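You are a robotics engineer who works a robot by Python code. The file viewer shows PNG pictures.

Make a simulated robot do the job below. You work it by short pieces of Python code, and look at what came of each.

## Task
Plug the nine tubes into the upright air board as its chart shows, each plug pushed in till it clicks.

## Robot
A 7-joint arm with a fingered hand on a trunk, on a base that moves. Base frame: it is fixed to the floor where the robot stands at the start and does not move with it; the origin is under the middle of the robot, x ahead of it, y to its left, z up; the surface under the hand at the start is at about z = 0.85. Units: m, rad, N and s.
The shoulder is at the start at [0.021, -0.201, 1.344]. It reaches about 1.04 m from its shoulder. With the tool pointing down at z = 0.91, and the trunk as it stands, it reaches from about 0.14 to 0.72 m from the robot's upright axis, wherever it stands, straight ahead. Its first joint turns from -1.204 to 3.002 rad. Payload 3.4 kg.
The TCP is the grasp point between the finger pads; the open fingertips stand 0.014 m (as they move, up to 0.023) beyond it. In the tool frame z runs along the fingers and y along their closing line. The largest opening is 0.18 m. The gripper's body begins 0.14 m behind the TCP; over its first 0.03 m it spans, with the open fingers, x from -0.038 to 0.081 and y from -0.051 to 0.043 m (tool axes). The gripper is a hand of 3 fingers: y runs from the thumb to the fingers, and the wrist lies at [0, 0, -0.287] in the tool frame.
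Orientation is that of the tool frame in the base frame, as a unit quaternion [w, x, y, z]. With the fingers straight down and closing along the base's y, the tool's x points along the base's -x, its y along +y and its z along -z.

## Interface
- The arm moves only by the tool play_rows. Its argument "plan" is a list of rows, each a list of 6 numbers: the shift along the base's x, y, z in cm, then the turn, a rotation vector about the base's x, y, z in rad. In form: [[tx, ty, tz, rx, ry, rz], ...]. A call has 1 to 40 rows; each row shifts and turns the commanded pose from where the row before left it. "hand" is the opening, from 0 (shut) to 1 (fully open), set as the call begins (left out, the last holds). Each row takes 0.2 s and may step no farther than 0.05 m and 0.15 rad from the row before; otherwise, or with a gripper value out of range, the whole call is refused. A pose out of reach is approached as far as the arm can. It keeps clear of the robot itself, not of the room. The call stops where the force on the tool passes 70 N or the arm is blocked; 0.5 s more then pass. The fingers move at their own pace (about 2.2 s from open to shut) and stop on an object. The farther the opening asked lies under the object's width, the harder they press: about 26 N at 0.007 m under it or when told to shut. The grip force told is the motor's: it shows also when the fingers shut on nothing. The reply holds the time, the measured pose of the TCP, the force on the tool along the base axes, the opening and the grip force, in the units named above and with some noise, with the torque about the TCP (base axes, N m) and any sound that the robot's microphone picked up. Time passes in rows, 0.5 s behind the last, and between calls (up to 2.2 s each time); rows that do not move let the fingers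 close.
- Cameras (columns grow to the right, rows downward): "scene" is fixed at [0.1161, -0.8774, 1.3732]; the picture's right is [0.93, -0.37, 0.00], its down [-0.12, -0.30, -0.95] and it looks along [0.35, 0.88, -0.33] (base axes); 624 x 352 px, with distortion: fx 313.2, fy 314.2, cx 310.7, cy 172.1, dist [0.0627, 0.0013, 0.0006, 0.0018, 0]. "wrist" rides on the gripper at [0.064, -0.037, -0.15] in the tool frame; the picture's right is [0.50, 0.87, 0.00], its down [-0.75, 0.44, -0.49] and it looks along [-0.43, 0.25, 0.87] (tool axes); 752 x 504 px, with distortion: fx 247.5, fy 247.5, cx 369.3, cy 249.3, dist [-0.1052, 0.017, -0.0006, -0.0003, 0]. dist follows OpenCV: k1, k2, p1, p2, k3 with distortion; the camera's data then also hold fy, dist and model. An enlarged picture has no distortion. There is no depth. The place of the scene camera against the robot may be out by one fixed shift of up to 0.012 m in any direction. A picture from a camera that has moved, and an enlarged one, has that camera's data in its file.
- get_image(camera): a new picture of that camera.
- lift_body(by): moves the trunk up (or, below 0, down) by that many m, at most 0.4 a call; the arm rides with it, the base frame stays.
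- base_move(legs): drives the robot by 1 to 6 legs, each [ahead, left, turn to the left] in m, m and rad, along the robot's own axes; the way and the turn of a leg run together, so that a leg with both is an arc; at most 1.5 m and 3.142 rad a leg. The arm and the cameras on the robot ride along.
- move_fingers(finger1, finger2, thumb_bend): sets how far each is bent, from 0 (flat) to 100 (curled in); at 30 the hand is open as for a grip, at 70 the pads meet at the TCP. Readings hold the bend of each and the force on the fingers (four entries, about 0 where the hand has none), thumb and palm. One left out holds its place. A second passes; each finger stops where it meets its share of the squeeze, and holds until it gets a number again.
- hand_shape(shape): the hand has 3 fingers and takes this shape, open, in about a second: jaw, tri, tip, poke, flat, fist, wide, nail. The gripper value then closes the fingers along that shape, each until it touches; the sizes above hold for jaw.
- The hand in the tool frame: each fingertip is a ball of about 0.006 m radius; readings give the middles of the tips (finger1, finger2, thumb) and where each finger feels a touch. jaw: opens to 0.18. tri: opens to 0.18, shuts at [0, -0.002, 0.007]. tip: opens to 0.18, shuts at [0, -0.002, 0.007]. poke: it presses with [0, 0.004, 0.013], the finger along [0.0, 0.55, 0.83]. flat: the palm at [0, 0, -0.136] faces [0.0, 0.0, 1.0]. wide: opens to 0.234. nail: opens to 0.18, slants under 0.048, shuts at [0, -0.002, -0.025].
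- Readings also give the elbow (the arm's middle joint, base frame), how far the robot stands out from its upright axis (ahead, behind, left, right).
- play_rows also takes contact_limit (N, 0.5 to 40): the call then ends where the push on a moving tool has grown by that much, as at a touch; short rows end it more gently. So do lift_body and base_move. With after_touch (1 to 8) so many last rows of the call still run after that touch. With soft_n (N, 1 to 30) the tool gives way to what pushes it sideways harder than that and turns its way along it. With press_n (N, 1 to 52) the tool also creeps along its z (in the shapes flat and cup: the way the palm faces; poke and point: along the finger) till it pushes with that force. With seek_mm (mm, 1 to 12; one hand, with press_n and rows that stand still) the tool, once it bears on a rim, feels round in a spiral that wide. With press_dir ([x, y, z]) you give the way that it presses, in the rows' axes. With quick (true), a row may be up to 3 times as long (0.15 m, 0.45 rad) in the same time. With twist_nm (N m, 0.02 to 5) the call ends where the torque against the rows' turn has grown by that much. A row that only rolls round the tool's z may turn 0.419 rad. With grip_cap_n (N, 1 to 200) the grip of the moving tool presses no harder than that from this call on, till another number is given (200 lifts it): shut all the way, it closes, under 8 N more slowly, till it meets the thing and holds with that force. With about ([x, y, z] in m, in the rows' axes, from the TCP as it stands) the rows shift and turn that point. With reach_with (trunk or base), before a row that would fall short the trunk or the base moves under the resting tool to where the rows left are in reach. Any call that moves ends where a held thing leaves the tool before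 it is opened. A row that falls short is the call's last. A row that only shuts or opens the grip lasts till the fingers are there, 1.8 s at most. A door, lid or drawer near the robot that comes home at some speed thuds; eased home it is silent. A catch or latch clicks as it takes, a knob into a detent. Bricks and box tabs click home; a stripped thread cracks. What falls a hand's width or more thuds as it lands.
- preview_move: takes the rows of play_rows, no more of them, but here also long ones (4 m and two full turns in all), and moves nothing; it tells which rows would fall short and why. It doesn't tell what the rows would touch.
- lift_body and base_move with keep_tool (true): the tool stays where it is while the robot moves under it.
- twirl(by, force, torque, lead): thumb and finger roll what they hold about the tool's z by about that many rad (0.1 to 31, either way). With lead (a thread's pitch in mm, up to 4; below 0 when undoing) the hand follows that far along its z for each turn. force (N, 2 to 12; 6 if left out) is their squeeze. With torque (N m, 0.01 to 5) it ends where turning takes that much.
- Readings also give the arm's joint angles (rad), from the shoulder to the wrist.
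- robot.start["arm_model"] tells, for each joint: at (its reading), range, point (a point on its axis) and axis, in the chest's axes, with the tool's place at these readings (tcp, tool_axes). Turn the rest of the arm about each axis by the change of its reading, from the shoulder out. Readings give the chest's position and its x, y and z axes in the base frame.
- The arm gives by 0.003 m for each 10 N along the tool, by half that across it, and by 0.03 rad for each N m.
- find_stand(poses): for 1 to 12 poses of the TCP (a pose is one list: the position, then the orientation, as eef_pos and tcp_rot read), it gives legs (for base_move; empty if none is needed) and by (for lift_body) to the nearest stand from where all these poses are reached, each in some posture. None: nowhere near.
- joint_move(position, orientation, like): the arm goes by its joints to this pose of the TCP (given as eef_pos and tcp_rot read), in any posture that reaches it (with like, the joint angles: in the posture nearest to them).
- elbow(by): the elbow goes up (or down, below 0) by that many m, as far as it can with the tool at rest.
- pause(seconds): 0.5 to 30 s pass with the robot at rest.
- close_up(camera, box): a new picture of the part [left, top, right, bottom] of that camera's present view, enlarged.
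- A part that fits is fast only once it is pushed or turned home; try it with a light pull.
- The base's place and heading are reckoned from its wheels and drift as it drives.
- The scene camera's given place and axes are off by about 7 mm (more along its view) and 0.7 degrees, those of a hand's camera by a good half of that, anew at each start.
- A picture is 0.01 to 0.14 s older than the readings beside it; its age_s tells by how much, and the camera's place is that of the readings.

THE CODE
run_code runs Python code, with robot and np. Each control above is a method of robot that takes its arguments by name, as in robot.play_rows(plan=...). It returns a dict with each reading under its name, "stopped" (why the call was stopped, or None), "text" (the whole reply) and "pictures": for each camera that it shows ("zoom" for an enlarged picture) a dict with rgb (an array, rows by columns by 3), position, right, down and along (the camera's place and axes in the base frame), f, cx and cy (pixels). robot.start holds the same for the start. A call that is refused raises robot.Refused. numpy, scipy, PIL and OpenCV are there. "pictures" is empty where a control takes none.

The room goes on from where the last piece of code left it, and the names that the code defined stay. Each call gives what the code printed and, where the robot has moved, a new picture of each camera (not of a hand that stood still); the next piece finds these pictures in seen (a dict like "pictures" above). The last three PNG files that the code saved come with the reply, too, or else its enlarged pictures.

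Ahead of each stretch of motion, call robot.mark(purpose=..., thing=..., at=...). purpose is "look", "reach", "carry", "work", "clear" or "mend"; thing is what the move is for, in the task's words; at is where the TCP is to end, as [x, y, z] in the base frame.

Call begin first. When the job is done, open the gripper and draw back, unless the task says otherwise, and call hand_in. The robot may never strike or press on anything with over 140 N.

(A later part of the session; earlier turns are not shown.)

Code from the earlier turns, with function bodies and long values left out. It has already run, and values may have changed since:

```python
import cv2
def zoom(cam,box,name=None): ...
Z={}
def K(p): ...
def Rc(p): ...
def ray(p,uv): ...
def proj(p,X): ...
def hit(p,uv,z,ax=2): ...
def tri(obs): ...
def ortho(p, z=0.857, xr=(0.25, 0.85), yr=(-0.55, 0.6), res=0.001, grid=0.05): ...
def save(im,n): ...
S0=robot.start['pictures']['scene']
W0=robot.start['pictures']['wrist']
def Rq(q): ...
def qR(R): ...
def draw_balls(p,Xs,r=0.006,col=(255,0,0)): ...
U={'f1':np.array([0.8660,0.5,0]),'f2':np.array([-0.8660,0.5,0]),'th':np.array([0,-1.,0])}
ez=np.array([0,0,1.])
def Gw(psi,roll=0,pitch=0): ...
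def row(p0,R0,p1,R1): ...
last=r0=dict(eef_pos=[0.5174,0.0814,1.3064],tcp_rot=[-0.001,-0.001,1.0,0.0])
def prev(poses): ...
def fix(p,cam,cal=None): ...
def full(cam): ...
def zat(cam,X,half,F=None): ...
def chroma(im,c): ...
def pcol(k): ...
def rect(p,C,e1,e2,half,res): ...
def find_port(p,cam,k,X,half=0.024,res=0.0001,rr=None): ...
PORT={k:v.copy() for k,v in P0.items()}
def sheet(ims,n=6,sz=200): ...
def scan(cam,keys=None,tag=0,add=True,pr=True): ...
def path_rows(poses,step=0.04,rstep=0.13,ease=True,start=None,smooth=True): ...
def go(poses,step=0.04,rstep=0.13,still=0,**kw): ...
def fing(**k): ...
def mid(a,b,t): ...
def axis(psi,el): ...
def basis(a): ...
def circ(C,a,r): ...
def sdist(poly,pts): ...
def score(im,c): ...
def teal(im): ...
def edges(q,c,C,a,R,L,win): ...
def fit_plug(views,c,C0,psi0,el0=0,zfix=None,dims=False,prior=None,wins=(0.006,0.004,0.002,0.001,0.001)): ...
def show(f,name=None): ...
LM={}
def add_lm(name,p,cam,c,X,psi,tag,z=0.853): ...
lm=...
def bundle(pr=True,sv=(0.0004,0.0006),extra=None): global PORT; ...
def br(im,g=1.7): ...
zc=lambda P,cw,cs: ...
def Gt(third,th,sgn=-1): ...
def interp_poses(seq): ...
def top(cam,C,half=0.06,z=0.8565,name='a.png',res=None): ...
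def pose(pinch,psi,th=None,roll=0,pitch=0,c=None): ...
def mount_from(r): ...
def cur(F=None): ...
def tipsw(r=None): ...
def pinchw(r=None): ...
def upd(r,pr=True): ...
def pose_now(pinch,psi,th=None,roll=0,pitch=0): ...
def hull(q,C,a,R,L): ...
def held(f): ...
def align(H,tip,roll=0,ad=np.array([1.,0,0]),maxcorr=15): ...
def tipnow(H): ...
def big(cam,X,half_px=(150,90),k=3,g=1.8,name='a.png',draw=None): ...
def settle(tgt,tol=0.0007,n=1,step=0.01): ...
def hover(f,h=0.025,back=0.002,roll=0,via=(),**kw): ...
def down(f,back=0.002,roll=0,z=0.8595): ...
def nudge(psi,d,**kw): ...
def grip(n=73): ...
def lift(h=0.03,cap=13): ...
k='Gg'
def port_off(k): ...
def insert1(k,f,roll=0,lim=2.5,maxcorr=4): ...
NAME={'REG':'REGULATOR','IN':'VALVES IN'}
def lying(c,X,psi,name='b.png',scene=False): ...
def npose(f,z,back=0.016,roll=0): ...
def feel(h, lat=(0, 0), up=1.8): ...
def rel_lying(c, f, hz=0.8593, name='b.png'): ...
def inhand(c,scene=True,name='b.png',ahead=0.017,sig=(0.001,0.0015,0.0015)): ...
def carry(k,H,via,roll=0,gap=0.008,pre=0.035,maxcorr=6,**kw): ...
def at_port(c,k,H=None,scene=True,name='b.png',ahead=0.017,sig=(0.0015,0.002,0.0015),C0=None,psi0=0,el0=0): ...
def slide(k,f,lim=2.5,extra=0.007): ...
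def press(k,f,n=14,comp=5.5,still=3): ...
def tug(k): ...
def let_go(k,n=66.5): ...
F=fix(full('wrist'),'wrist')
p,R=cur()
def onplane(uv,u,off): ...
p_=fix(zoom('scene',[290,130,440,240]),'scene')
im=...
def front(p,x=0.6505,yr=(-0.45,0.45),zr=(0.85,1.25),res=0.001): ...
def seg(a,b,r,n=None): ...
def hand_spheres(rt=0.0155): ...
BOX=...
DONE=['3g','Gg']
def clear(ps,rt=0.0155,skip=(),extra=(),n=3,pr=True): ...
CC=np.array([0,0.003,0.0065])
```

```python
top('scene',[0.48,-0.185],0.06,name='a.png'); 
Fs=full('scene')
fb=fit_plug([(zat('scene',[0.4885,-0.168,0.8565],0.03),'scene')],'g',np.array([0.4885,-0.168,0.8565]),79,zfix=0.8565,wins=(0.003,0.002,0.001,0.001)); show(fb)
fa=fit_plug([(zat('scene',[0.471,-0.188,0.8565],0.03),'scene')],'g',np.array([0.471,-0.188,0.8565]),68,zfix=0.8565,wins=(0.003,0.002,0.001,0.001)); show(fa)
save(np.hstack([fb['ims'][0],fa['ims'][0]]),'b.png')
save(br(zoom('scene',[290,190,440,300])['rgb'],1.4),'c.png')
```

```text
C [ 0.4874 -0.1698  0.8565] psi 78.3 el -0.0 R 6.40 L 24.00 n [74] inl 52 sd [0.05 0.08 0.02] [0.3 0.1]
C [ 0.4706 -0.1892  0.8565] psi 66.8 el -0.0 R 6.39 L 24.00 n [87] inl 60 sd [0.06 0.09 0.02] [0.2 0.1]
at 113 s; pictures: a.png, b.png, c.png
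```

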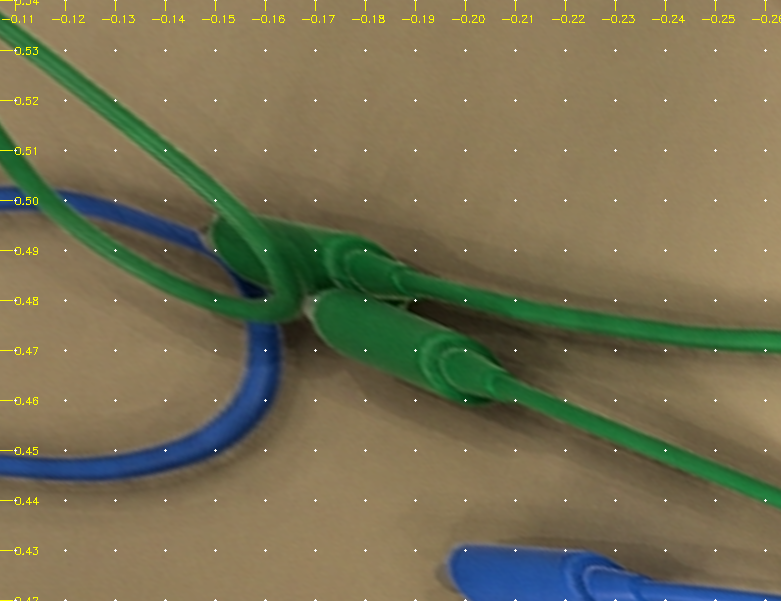

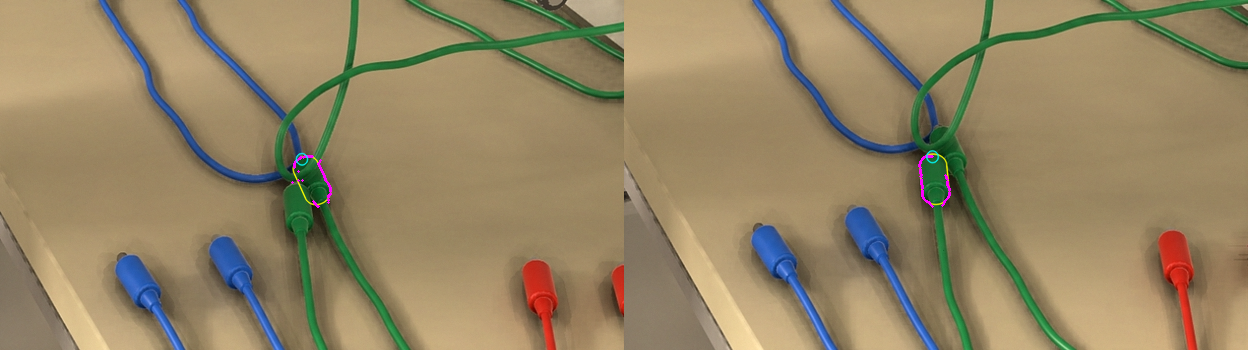

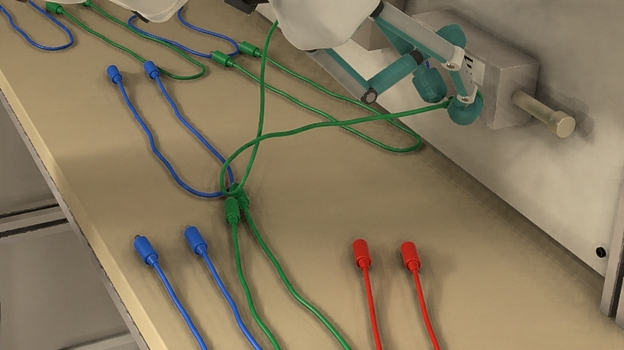

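```python
def away(up=0.028,back=0.015):
    p,R=cur(); return [(p+[-0.003,0,up*0.6],R),(p+[-back,0,up],R)]
robot.mark(purpose='reach',thing='plug of the second green tube',at=[0.46,-0.21,0.86])
aw=away(); h=npose(fa,0.935,back=0.065); m=mid(aw[-1],h,0.5); m[0][2]=0.995; m[0][1]=-0.29
print(prev(aw+[m,h,npose(fa,0.859,back=0.05),npose(fa,0.859)])['text'])
go(aw+[m,h],still=1)
save(br(zoom('scene',[290,190,440,300])['rgb'],1.4),'c.png')
save(br(zoom('wrist',[220,90,520,290])['rgb'],1.4),'a.png')
```

```text
every row is in reach
fingertips at the last pose, as now bent (base frame): [[0.452, -0.199, 0.86], [0.477, -0.209, 0.86], [0.463, -0.209, 0.924]]
t 115.7 stop None pos [0.4418, -0.2588, 0.9339] F [-0.4, 0.1, -0.4] M [-0.01, 0.04, 0.02] bend [66.0, 66.0, 100.0] ff [0.0, 0.0, 0.0, 0.1, 0.0, 0.0] grip 0.0
   err mm [ 0.7 -0.8  1.6] deg [ 0.06  0.05 -0.32] q [1.44, 1.504, -1.953, 2.114, 2.136, -0.485, -1.129]
at 116 s; pictures: scene, wrist, c.png, a.png
```

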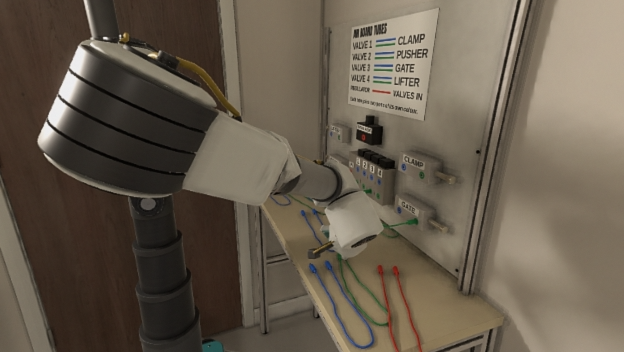

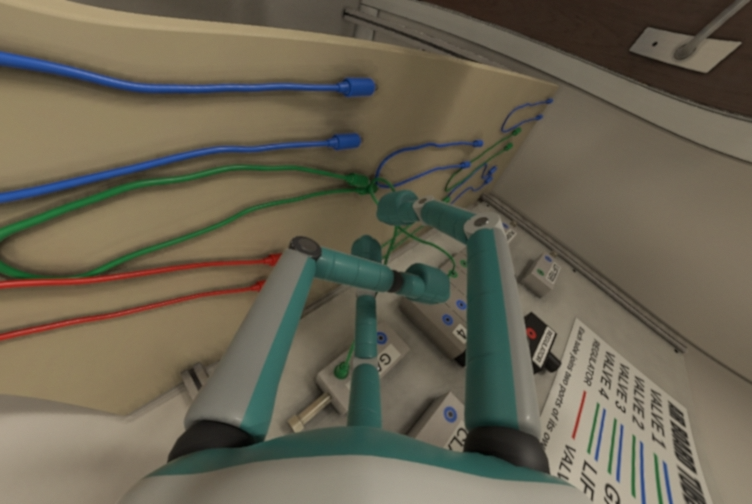

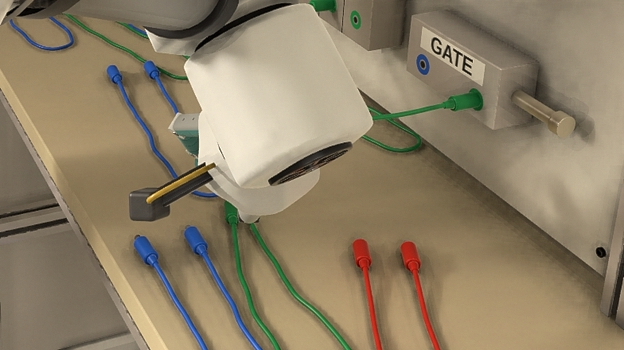

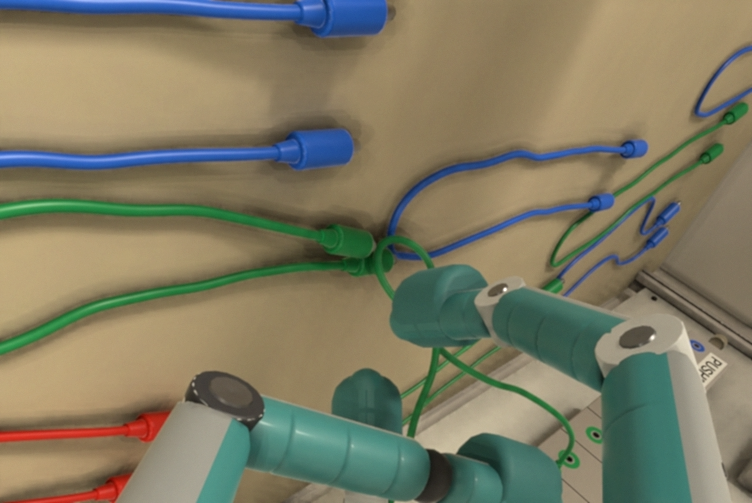

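```python
g=lying('g',fa['C'],fa['psi'])
go([npose(fa,0.872,back=0.041)],still=1)
g=lying('g',fa['C'],fa['psi'])
dz=(Gw(fa['psi']).T@(g['C']-fa['C']))[0]*0.45; print('true height lower by',dz*1000)
feel((pinchw()[2]-0.8575-dz)*1000,up=1.5)
e=rel_lying('g',fa,hz=0.859)
```

```text
C [ 0.4704 -0.1879  0.8565] psi 67.9 el 0.1 R 6.40 L 24.00 n [85] inl 84 sd [0.05 0.07 0.02] [0.2 0.1]
pinch rel to plug [-66.    0.   80.3]
t 117.2 stop None pos [0.4504, -0.2357, 0.8697] F [-0.6, 0.8, -0.8] M [0.02, -0.01, 0.0] bend [66.0, 66.0, 100.0] ff [0.1, 0.1, 0.1, 0.0, 0.0, 0.0] grip 0.1
   err mm [-0.4 -0.8 -0.4] deg [0.18 0.11 0.22] q [1.398, 1.339, -2.058, 1.988, 2.311, -0.349, -1.333]
C [ 0.4688 -0.1896  0.8565] psi 80.4 el -0.0 R 6.40 L 24.00 n [21] inl 18 sd [0.43 0.16 0.02] [2.6 0.1]
pinch rel to plug [-39.4   8.6  15.3]
true height lower by -0.5091789073151365
t 120.4 stop None pos [0.4495, -0.2367, 0.8577] F [0.3, -0.3, 0.8] M [0.02, 0.03, -0.04] bend [66.0, 67.0, 100.0] ff [0.0, 0.0, 0.0, 0.0, 0.0, 0.0] grip 0.1
   extra {'a touch in row 9; it went on from row 14': ''}
   tips [[0.0132, 0.0065, 0.0076], [-0.0128, 0.0063, 0.0063]] [0.8583 0.8589]
C [ 0.4706 -0.1882  0.8561] psi 71.7 el 0.0 R 6.40 L 24.00 n [27] inl 23 sd [0.26 0.18 0.02] [1.7 0.1]
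   pinch rel to plug [-42.6   3.8   2.5] yaw diff -4.6
at 120 s; pictures: scene, wrist, b.png
```

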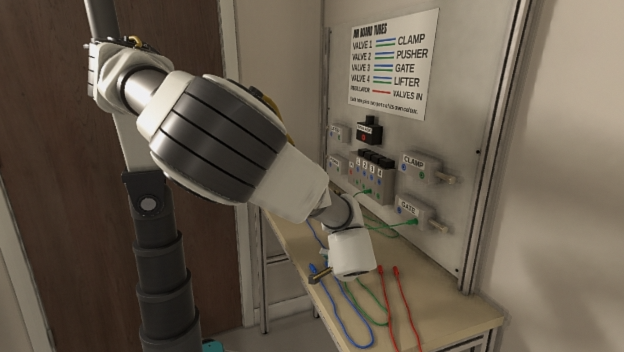

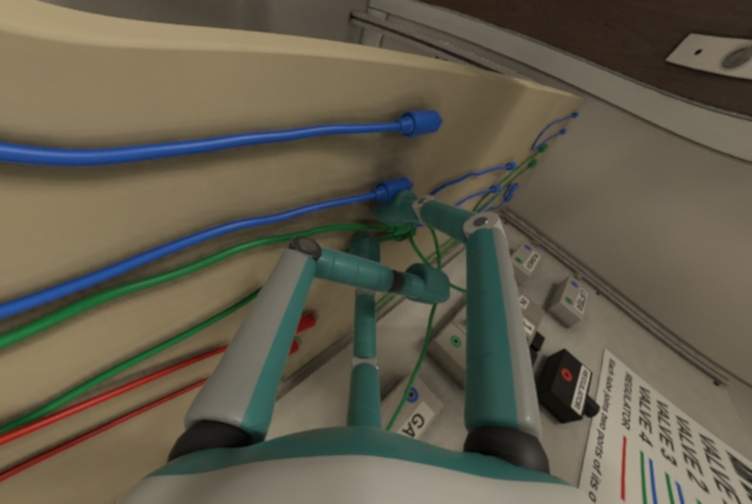

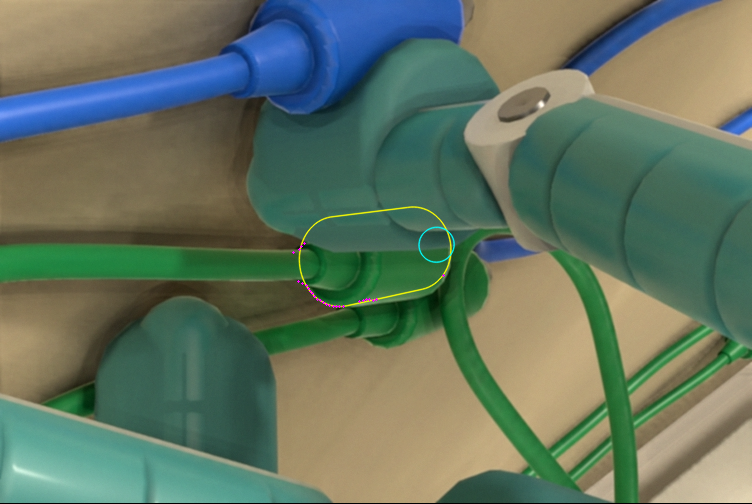

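```python
v=Gw(67)@np.array([2.6,0,0]); upd(robot.play_rows(plan=[[float(v[0]*t),float(v[1]*t),0,0,0,0] for t in (0.2,0.35,0.3,0.15)])); print(tipsw()[:2,2])
e=rel_lying('g',fa,hz=0.859)
```

```text
t 121.6 stop None pos [0.4607, -0.212, 0.858] F [-0.7, -0.4, 0.5] M [-0.04, 0.01, -0.03] bend [66.0, 66.0, 100.0] ff [0.0, 0.0, 0.0, 0.1, 0.0, 0.0] grip 0.1
[0.8591 0.8589]
C [ 0.4696 -0.1909  0.8565] psi 69.4 el -0.0 R 6.39 L 24.00 n [53] inl 35 sd [0.09 0.13 0.02] [0.5 0.1]
   pinch rel to plug [-13.3   0.4   2.5] yaw diff -2.2
at 122 s; pictures: scene, wrist, b.png
```

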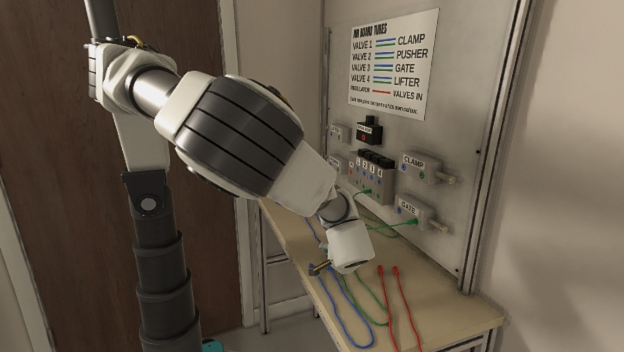

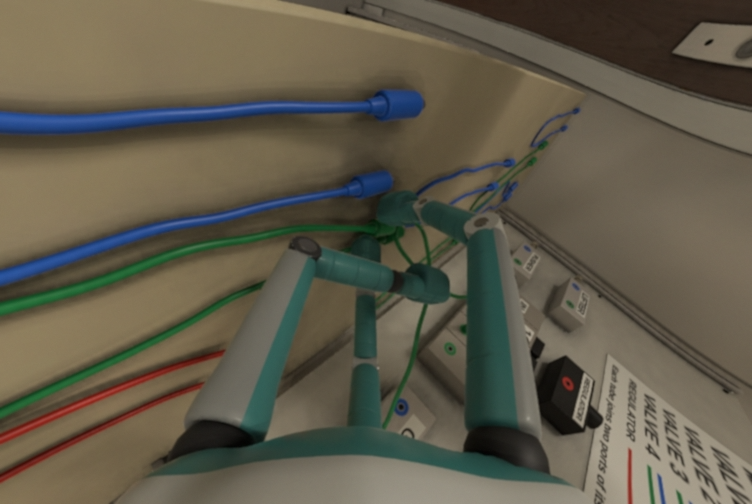

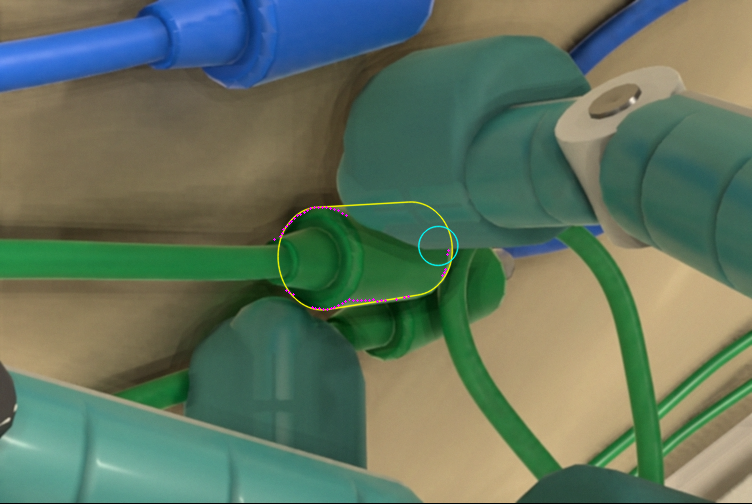

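```python
nudge(67,[-2.8,-0.3,0])
e=rel_lying('g',fa,hz=0.859,name='c.png')
k='1g'
if -19<e[0]<-14.5 and grip(73):
    robot.mark(purpose='carry',thing='plug of the second green tube, to port '+NAME[k],at=[0.60,0.045,0.975])
    v=Gw(67)@np.array([-1.,0.3,0])
    upd(robot.play_rows(plan=[[0,0,0.25,0,0,0]]+[[float(v[0]*t),float(v[1]*t),z_,0,0,0] for t,z_ in((0.5,0.5),(0.8,0.9),(0.5,0.9))]))
    f=inhand('g',scene=False)
```

```text
t 122.2 stop None pos [0.4598, -0.2144, 0.8575] F [0.0, 0.8, 1.0] M [0.01, 0.03, -0.04] bend [66.0, 66.0, 100.0] ff [0.0, 0.0, 0.0, 0.0, 0.1, 0.0] grip 0.0
C [ 0.4701 -0.1903  0.8566] psi 68.6 el -0.1 R 6.39 L 24.00 n [54] inl 43 sd [0.11 0.1  0.02] [0.5 0.1]
   pinch rel to plug [-18.2   0.9   2.5] yaw diff -1.6
t 123.4 stop None pos [0.459, -0.2146, 0.8586] F [-0.09, 0.55, 1.44] M [-0.01, -0.03, 0.05] bend [70.0, 70.0, 100.0] ff [5.3, 6.7, 0.1, 0.0, 0.0, 0.0] grip 5.8
   extra {'touch': [[0.0034, 0.0028, 0.0067], [-0.0053, 0.0033, 0.0078], None]}
   tips [[0.007, 0.0033, 0.0048], [-0.0079, 0.0029, 0.0049]] [0.8574 0.857 ]
t 124.8 stop None pos [0.4474, -0.229, 0.8822] F [0.0, -0.1, 1.3] M [0.0, -0.01, 0.0] bend [70.0, 70.0, 100.0] ff [5.3, 5.4, 0.1, 0.1, 0.1, 0.0] grip 5.7
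   extra {'touch': [[0.0032, 0.0031, 0.0059], [-0.0029, 0.0031, 0.0065], None]}
C [ 0.4541 -0.2096  0.8819] psi 75.6 el 8.0 R 6.40 L 24.00 n [22] inl 20 sd [0.84 0.78 0.51] [1.4 1.1]
   neck rel to pinch mm [-1.5 -0.3 -2.7] yaw 8.6 pitch 7.9
at 125 s; pictures: scene, wrist, c.png, b.png
```

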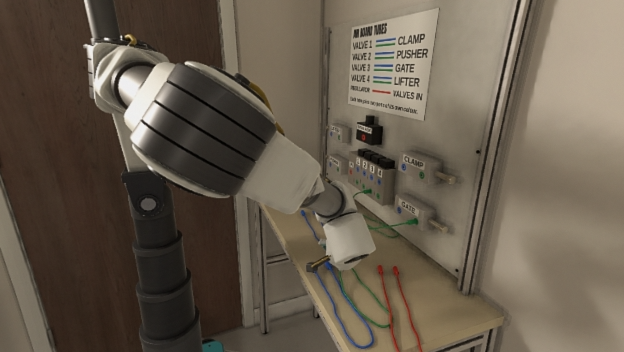

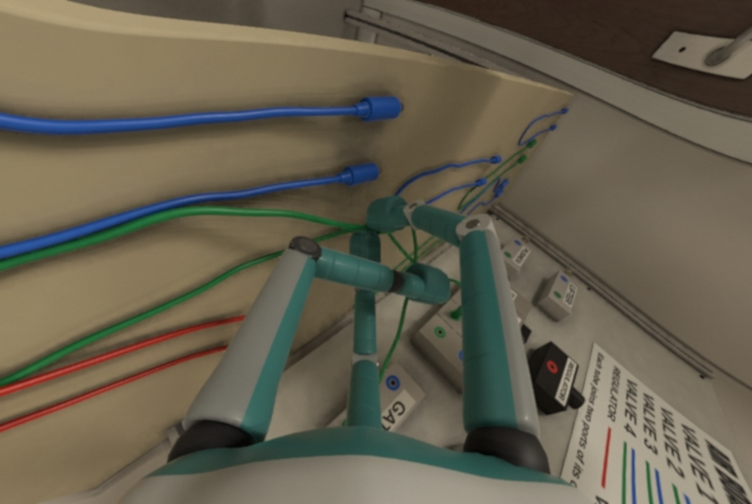

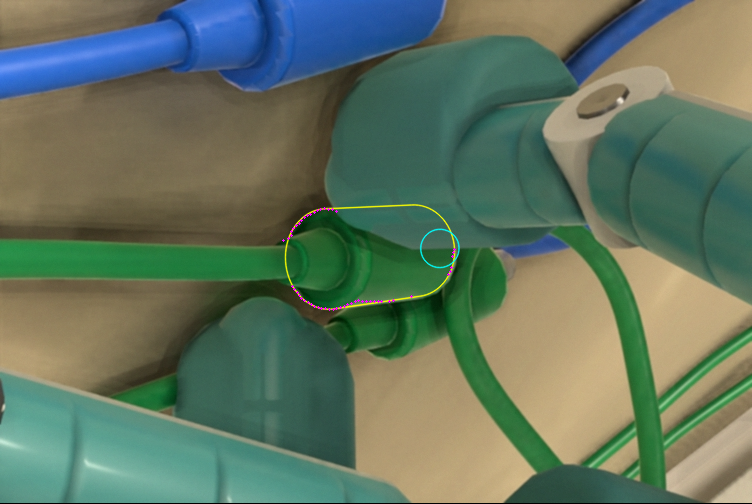

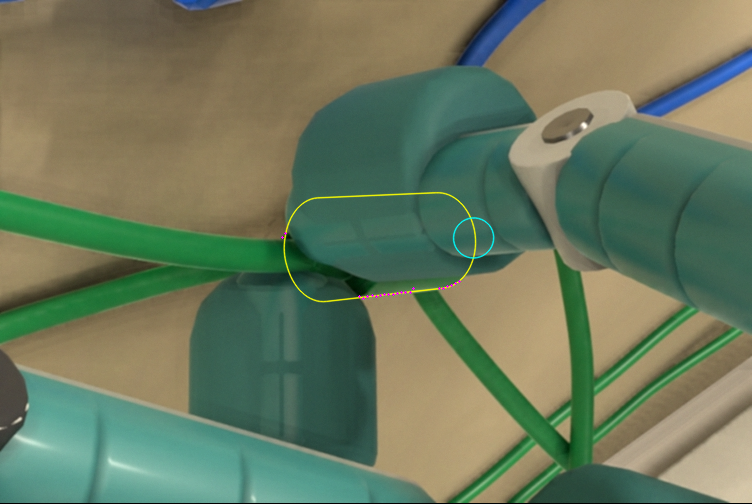

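```python
if carry(k,f['H'],[(0.435,-0.245,0.96,62),(0.45,-0.13,1.03,40),(0.51,0.01,1.01,10)],gap=0.009,maxcorr=5):
    f=at_port('g',k,f['H'])
    big('scene',PORT[k]-[0.02,0,0],(100,70),4,draw=[PORT[k],f['tip']]);
```

```text
would fall short: row 2, 3 (row 2: joint 3, 4 at its end (1 is at the shoulder); short by 0.009 m and 0.017 rad; another posture of the arm reaches the last pose; with reach_with the robot looks for a place from which the rows are in reach)
fingertips at the last pose, as now bent (base frame): [[0.604, 0.049, 0.973], [0.603, 0.035, 0.973], [0.607, 0.042, 1.039]]
at 125 s; pictures: scene, wrist
```

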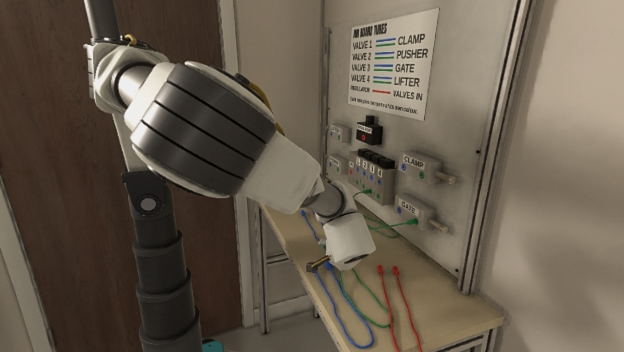

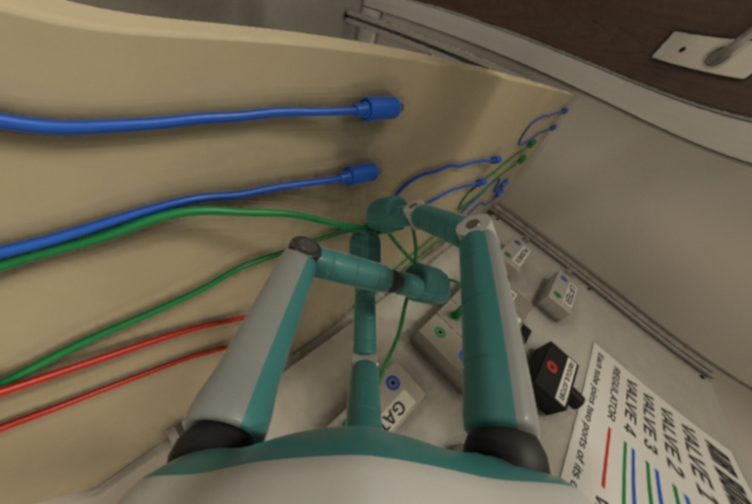

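```python
if carry(k,f['H'],[(0.45,-0.24,0.955,62),(0.515,-0.14,1.015,45),(0.555,0.01,1.005,15)],gap=0.009,maxcorr=5):
    f=at_port('g',k,f['H'])
    big('scene',PORT[k]-[0.02,0,0],(100,70),4,draw=[PORT[k],f['tip']]);
```

```text
t 129.3 stop None pos [0.5991, 0.0412, 0.9726] F [0.6, -0.2, -0.1] M [0.01, -0.04, 0.04] bend [70.0, 70.0, 100.0] ff [4.7, 4.8, 0.0, 0.1, 0.0, 0.0] grip 4.7
   extra {'touch': [[0.0019, 0.0031, 0.0065], [-0.003, 0.0027, 0.0069], None]}
   err mm [-0.8  0.8  0.7] deg [-0.28  0.31 -0.2 ] q [1.035, 0.344, -1.632, 1.963, 0.202, -1.66, 1.677]
   tips [[0.0059, 0.0031, 0.0051], [-0.0071, 0.004, 0.005]] elbow [0.3363, -0.2994, 1.151]
   view offset mm [0.  0.3 1.2] ['1b', 'IN', '3b']
C [0.6234 0.041  0.9703] psi -0.7 el 2.1 R 6.39 L 24.00 n [28, 49] inl 73 sd [0.06 0.1  0.1 ] [0.8 0.8]
   neck rel to pinch [ 3.2  0.9 -2.8] tip - port mm [-4.7 -3.  -2.7]
at 129 s; pictures: scene, wrist, b.png, a.png
```

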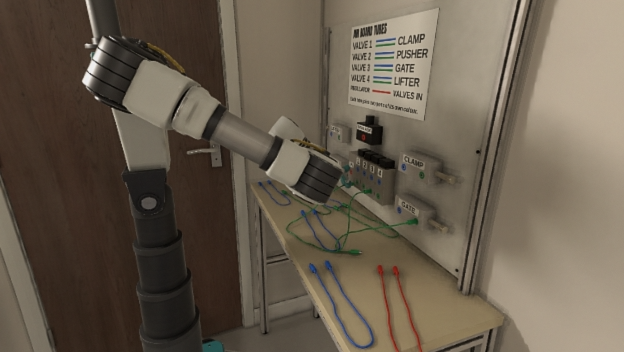

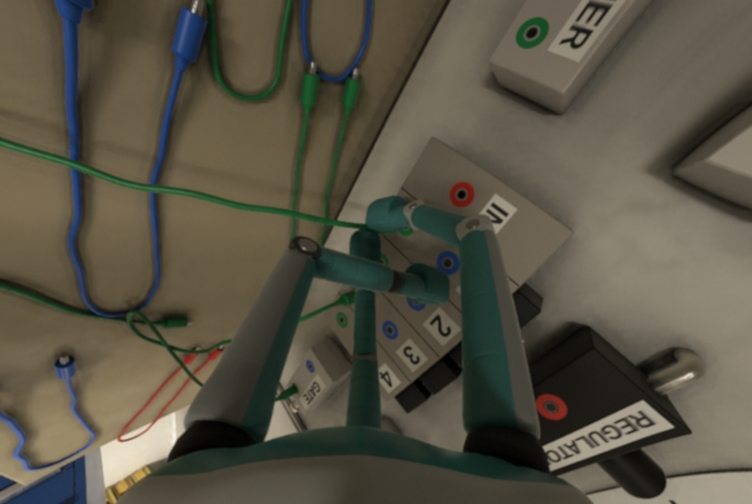

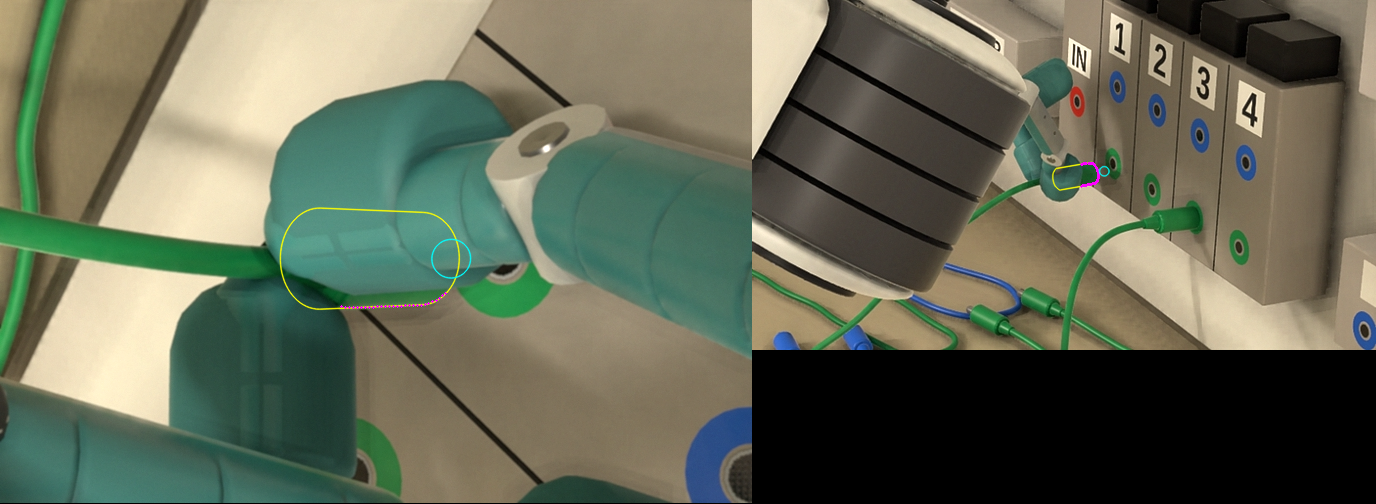

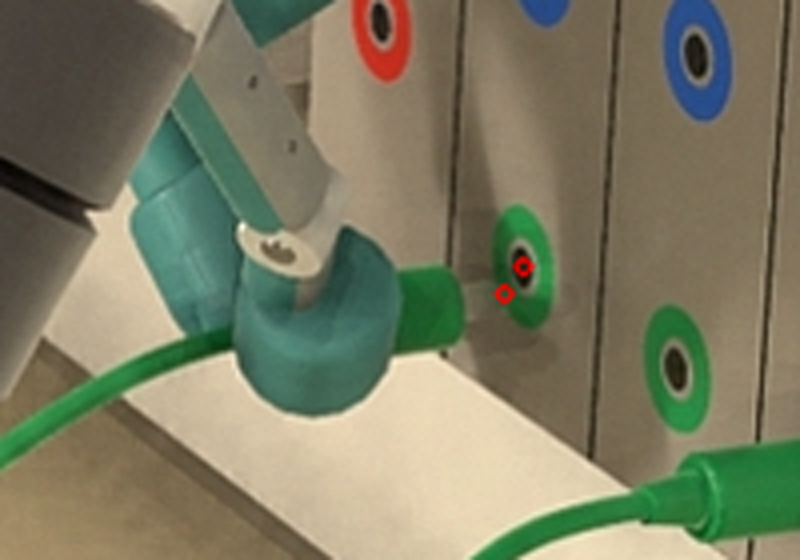

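```python
def center(k,f,gap=0.004):
    robot.mark(purpose='work',thing='plug into port '+NAME[k],at=[float(x) for x in PORT[k]-[0.03,0,0]])
    e=(PORT[k]-[gap,0,0]-f['tip'])*100
    n=max(1,int(np.ceil(np.linalg.norm(e)/0.5)))
    upd(robot.play_rows(plan=[[*map(float,e/n),0,0,0]]*n))
center(k,f)
f=at_port('g',k,f['H'])
big('scene',PORT[k]-[0.02,0,0],(100,70),4,draw=[PORT[k],f['tip']]);
```

```text
t 129.8 stop None pos [0.5993, 0.0449, 0.9768] F [0.1, -0.2, 0.1] M [0.0, -0.02, 0.0] bend [70.0, 70.0, 100.0] ff [4.8, 4.7, 0.1, 0.1, 0.1, 0.0] grip 4.7
   extra {'touch': [[0.0027, 0.0025, 0.0071], [-0.0029, 0.0028, 0.0067], None]}
   view offset mm [ 0.   0.2 -0.7] ['IN', '3b']
C [0.6241 0.0445 0.9729] psi -1.1 el 1.7 R 6.39 L 24.00 n [24, 50] inl 69 sd [0.06 0.09 0.1 ] [0.8 0.8]
   neck rel to pinch [ 3.6  0.9 -2.7] tip - port mm [-4.   0.4 -0.1]
at 130 s; pictures: scene, wrist, b.png, a.png
```

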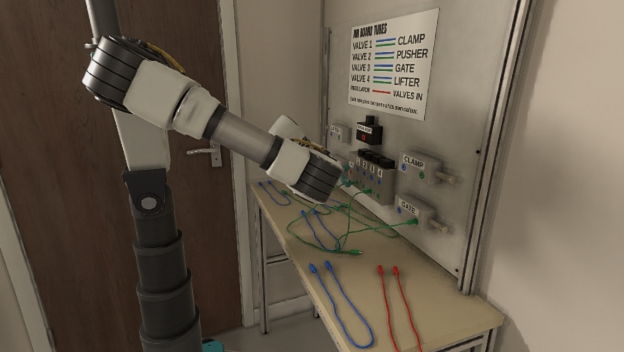

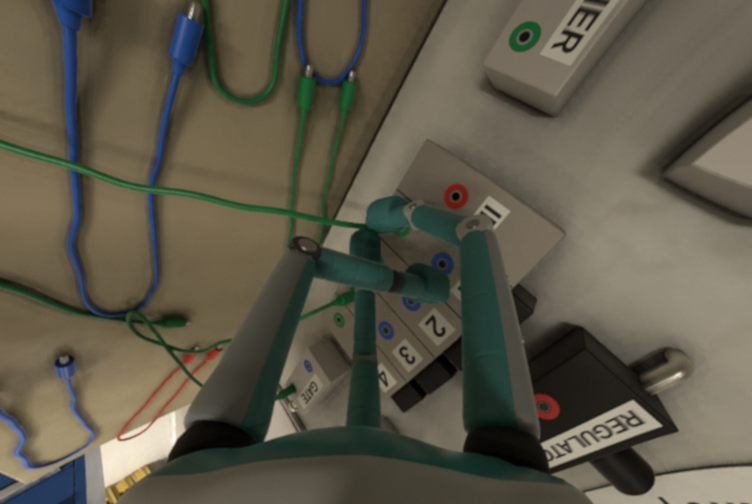

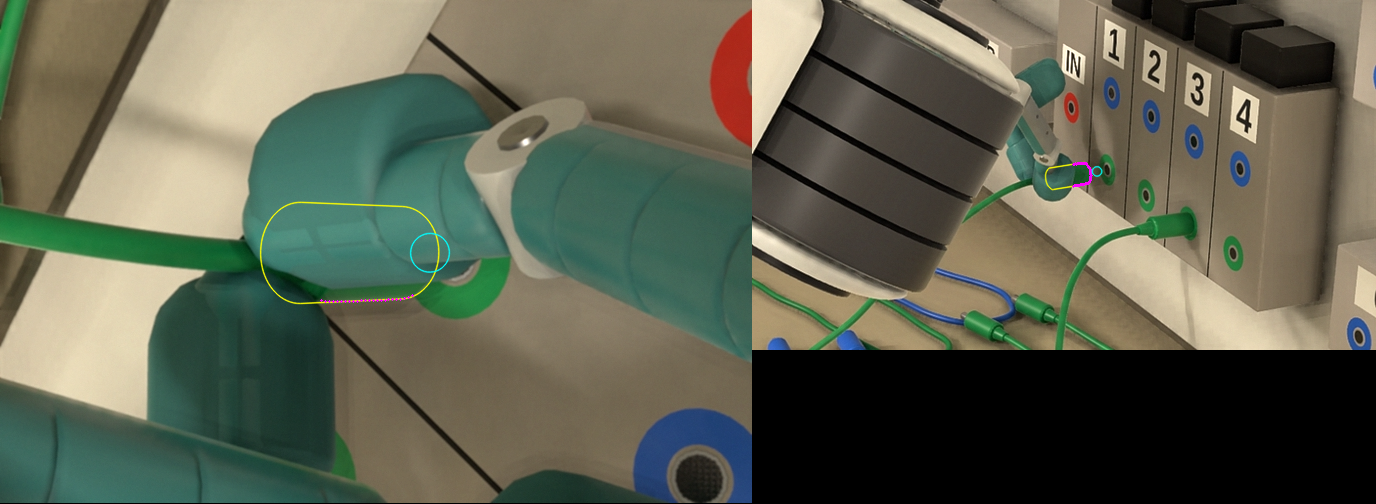

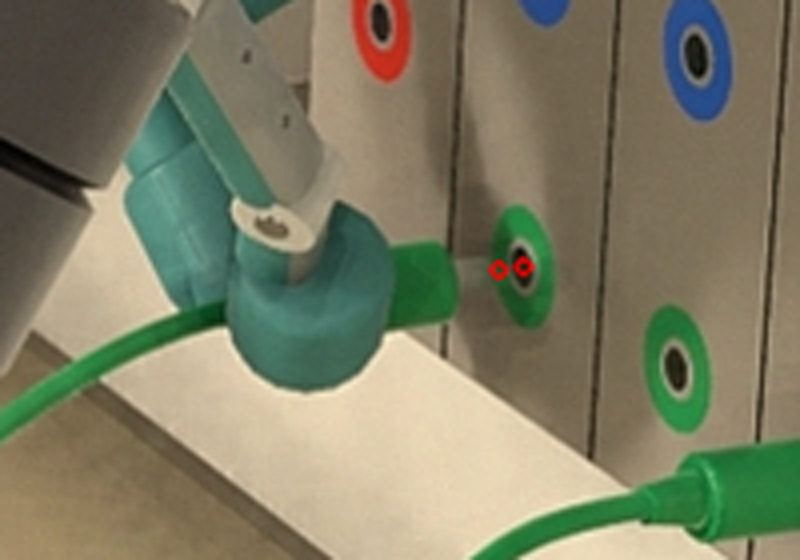

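```python
slide(k,f)
f=at_port('g',k,f['H'])
big('scene',PORT[k]-[0.02,0,0],(100,70),4,draw=[PORT[k],f['tip']]);
```

```text
t 131.6 stop stopped in row 6: the force on the tool changed by as much as was asked; the commanded pose now lies on the row's line, as far along as the tool got pos [0.6053, 0.0432, 0.9776] F [0.1, -0.2, 0.2] M [-0.01, -0.02, 0.02] bend [70.0, 70.0, 100.0] ff [5.2, 4.8, 0.1, 0.0, 0.0, 0.0] grip 4.9
   extra {'touch': [[0.0027, 0.0037, 0.0076], [-0.0028, 0.002, 0.0061], None], 'stopped in row 6': "the force on the tool changed by as much as was asked; the commanded pose now lies on the row's line, as far along as the tool got"}
   tips [[0.0059, 0.0031, 0.0051], [-0.0071, 0.004, 0.005]]
   view offset mm [0.  0.5 0.2] ['IN']
C [0.6315 0.0441 0.9728] psi 0.0 el 4.1 R 6.39 L 24.00 n [20, 40] inl 49 sd [0.09 0.09 0.09] [0.8 0.7]
   neck rel to pinch [ 2.3  0.8 -3.7] tip - port mm [3.3 0.3 0.6]
at 132 s; pictures: scene, wrist, b.png, a.png
```

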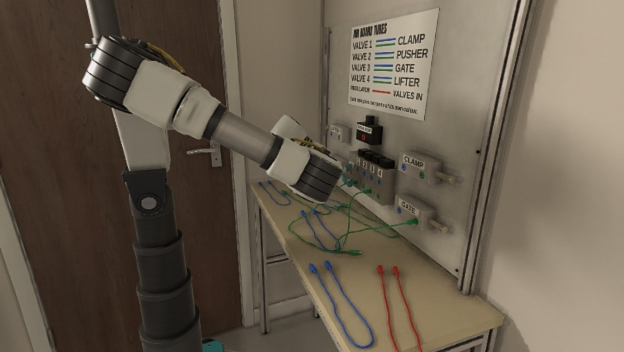

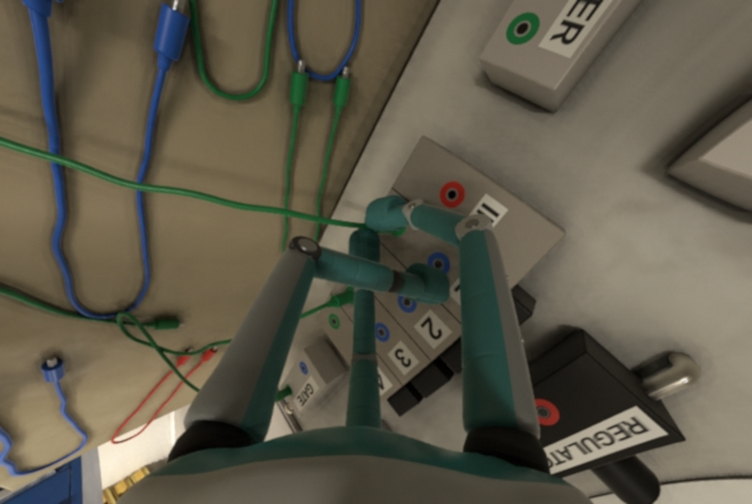

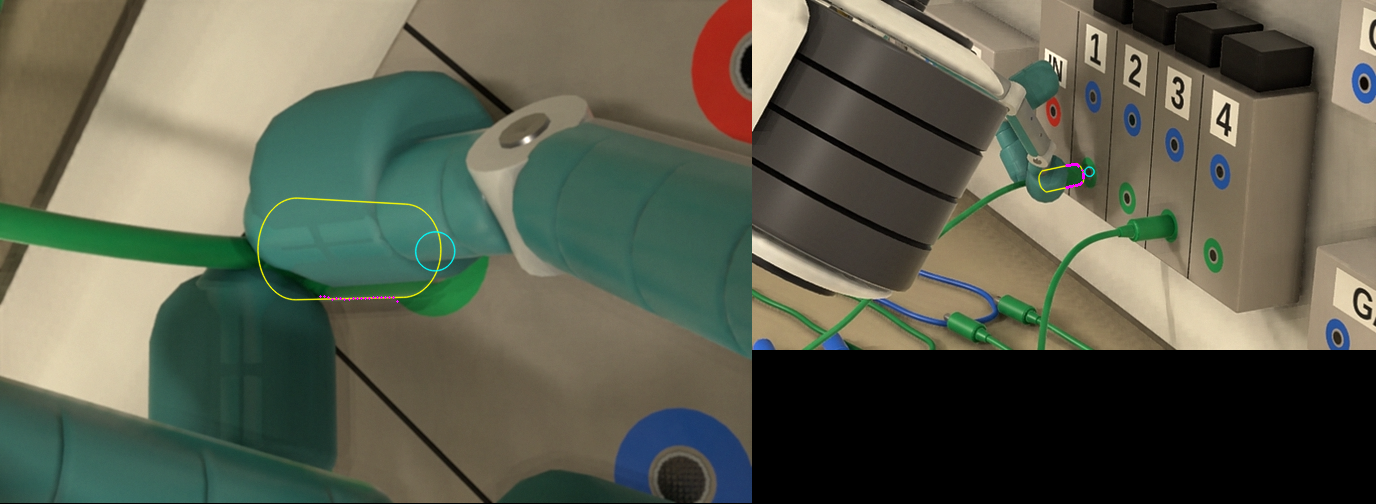

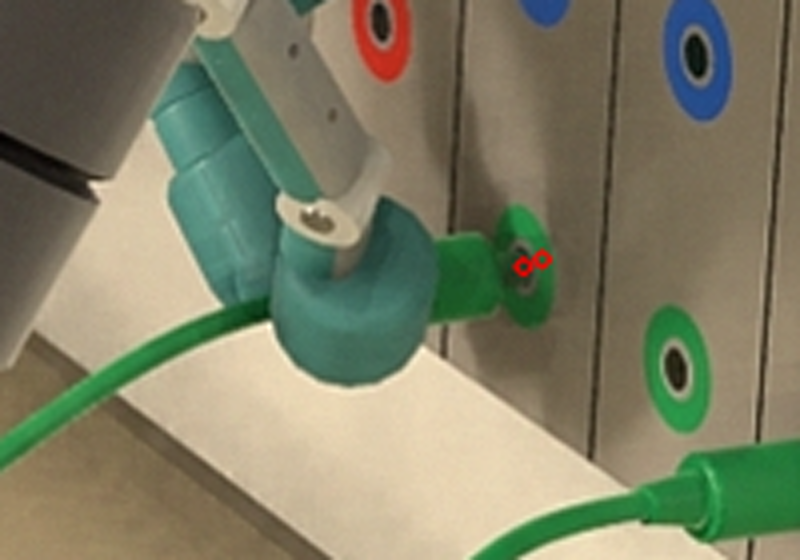

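```python
def press(k,f,n=18,comp=5.5,still=5,level=1.0):
    N=f['tip']-f['a']*0.039; e=(PORT[k]-N)*1000*level; print('   level by',e[1:].round(1))
    rows=[[0,e[1]/20,e[2]/20,0,0,0]]*2+[[0,0,comp/40,0,0,0]]*4+[[0]*6]*still
    r=upd(robot.play_rows(plan=[[float(x) for x in r_] for r_ in rows],press_n=n,press_dir=[1,0,0])); print('   tips',last['fingertips'][:2],'pinch-port',((pinchw()-PORT[k])*1000).round(1)); return r.get('heard')
def view(k):
    big('scene',PORT[k]-[0.02,0,0],(100,70),4,draw=[PORT[k]]); save(br(zat('wrist',PORT[k]-[0.015,0,0],0.025)['rgb']),'b.png')
h=press(k,f,comp=4.5,level=0.3); view(k)
```

```text
level by [-0.1  0.7]
t 134.2 stop None pos [0.6185, 0.0471, 0.9804] F [-12.87, 0.13, -0.04] M [-0.01, 0.09, -0.02] bend [72.0, 71.0, 100.0] ff [9.9, 11.3, 0.0, 0.1, 0.0, 0.0] grip 10.8
   extra {'touch': [[0.0027, -0.0043, 0.0076], [-0.0054, -0.0069, 0.007], None]}
   tips [[0.0056, -0.0075, 0.0019], [-0.0077, -0.0073, 0.0013]] pinch-port [-36.5   1.9  -0.1]
at 134 s; pictures: scene, wrist, a.png, b.png
```

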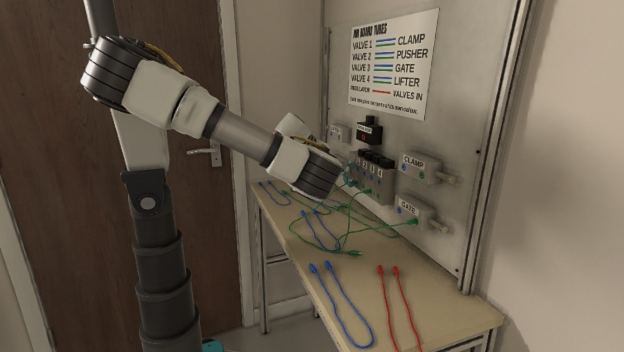

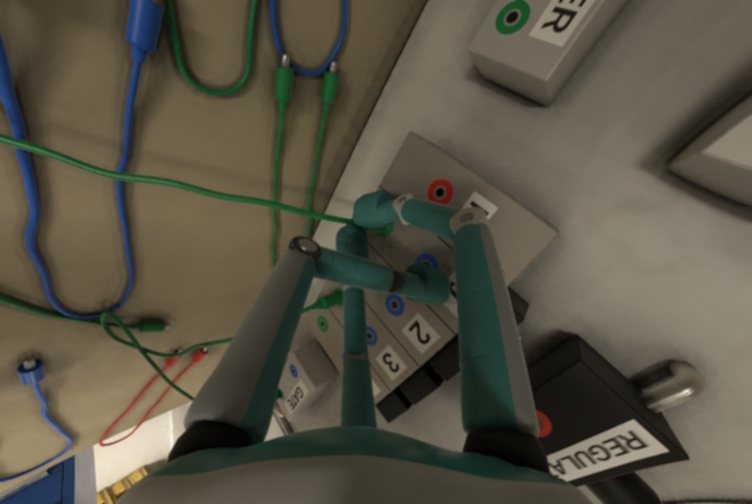

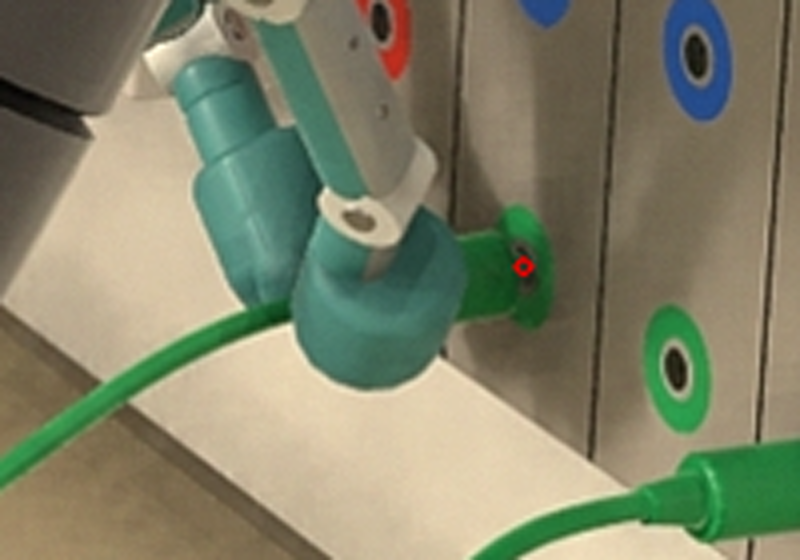

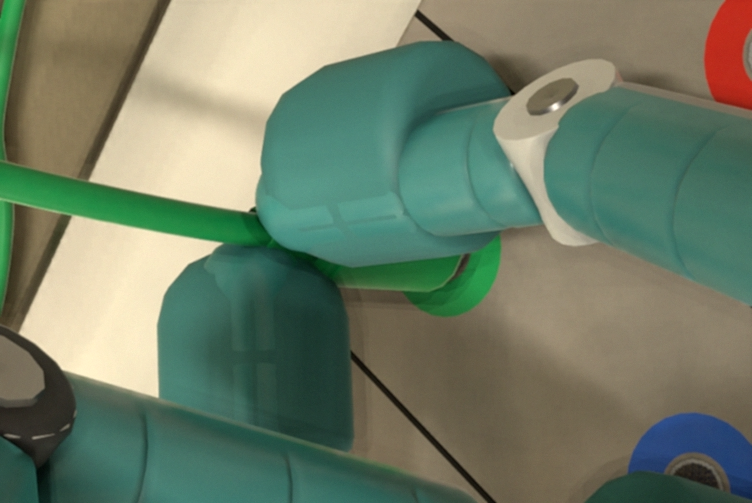

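```python
def more(k,dy=0,dz=0,n=19,rows=7):
    r=upd(robot.play_rows(plan=[[0,dy/20,dz/20,0,0,0]]*2+[[0]*6]*(rows-2),press_n=n,press_dir=[1,0,0])); print('   tips',last['fingertips'][:2],'pinch-port',((pinchw()-PORT[k])*1000).round(1)); return r.get('heard')
more(k,-1.5,2.0); view(k)
```

```text
t 135.8 stop None pos [0.6243, 0.0438, 0.9822] F [-14.51, 0.34, 0.13] M [0.02, 0.17, 0.02] bend [72.0, 71.0, 100.0] ff [12.0, 12.8, 0.0, 0.1, 0.0, 0.1] grip 12.3
   extra {'touch': [[0.0031, -0.0058, 0.0069], [-0.0047, -0.0072, 0.0058], None], 'heard': 'snap'}
   tips [[0.0061, -0.0075, 0.0014], [-0.0078, -0.0075, 0.0019]] pinch-port [-28.7   0.2   2. ]
at 136 s; pictures: scene, wrist, a.png, b.png
```

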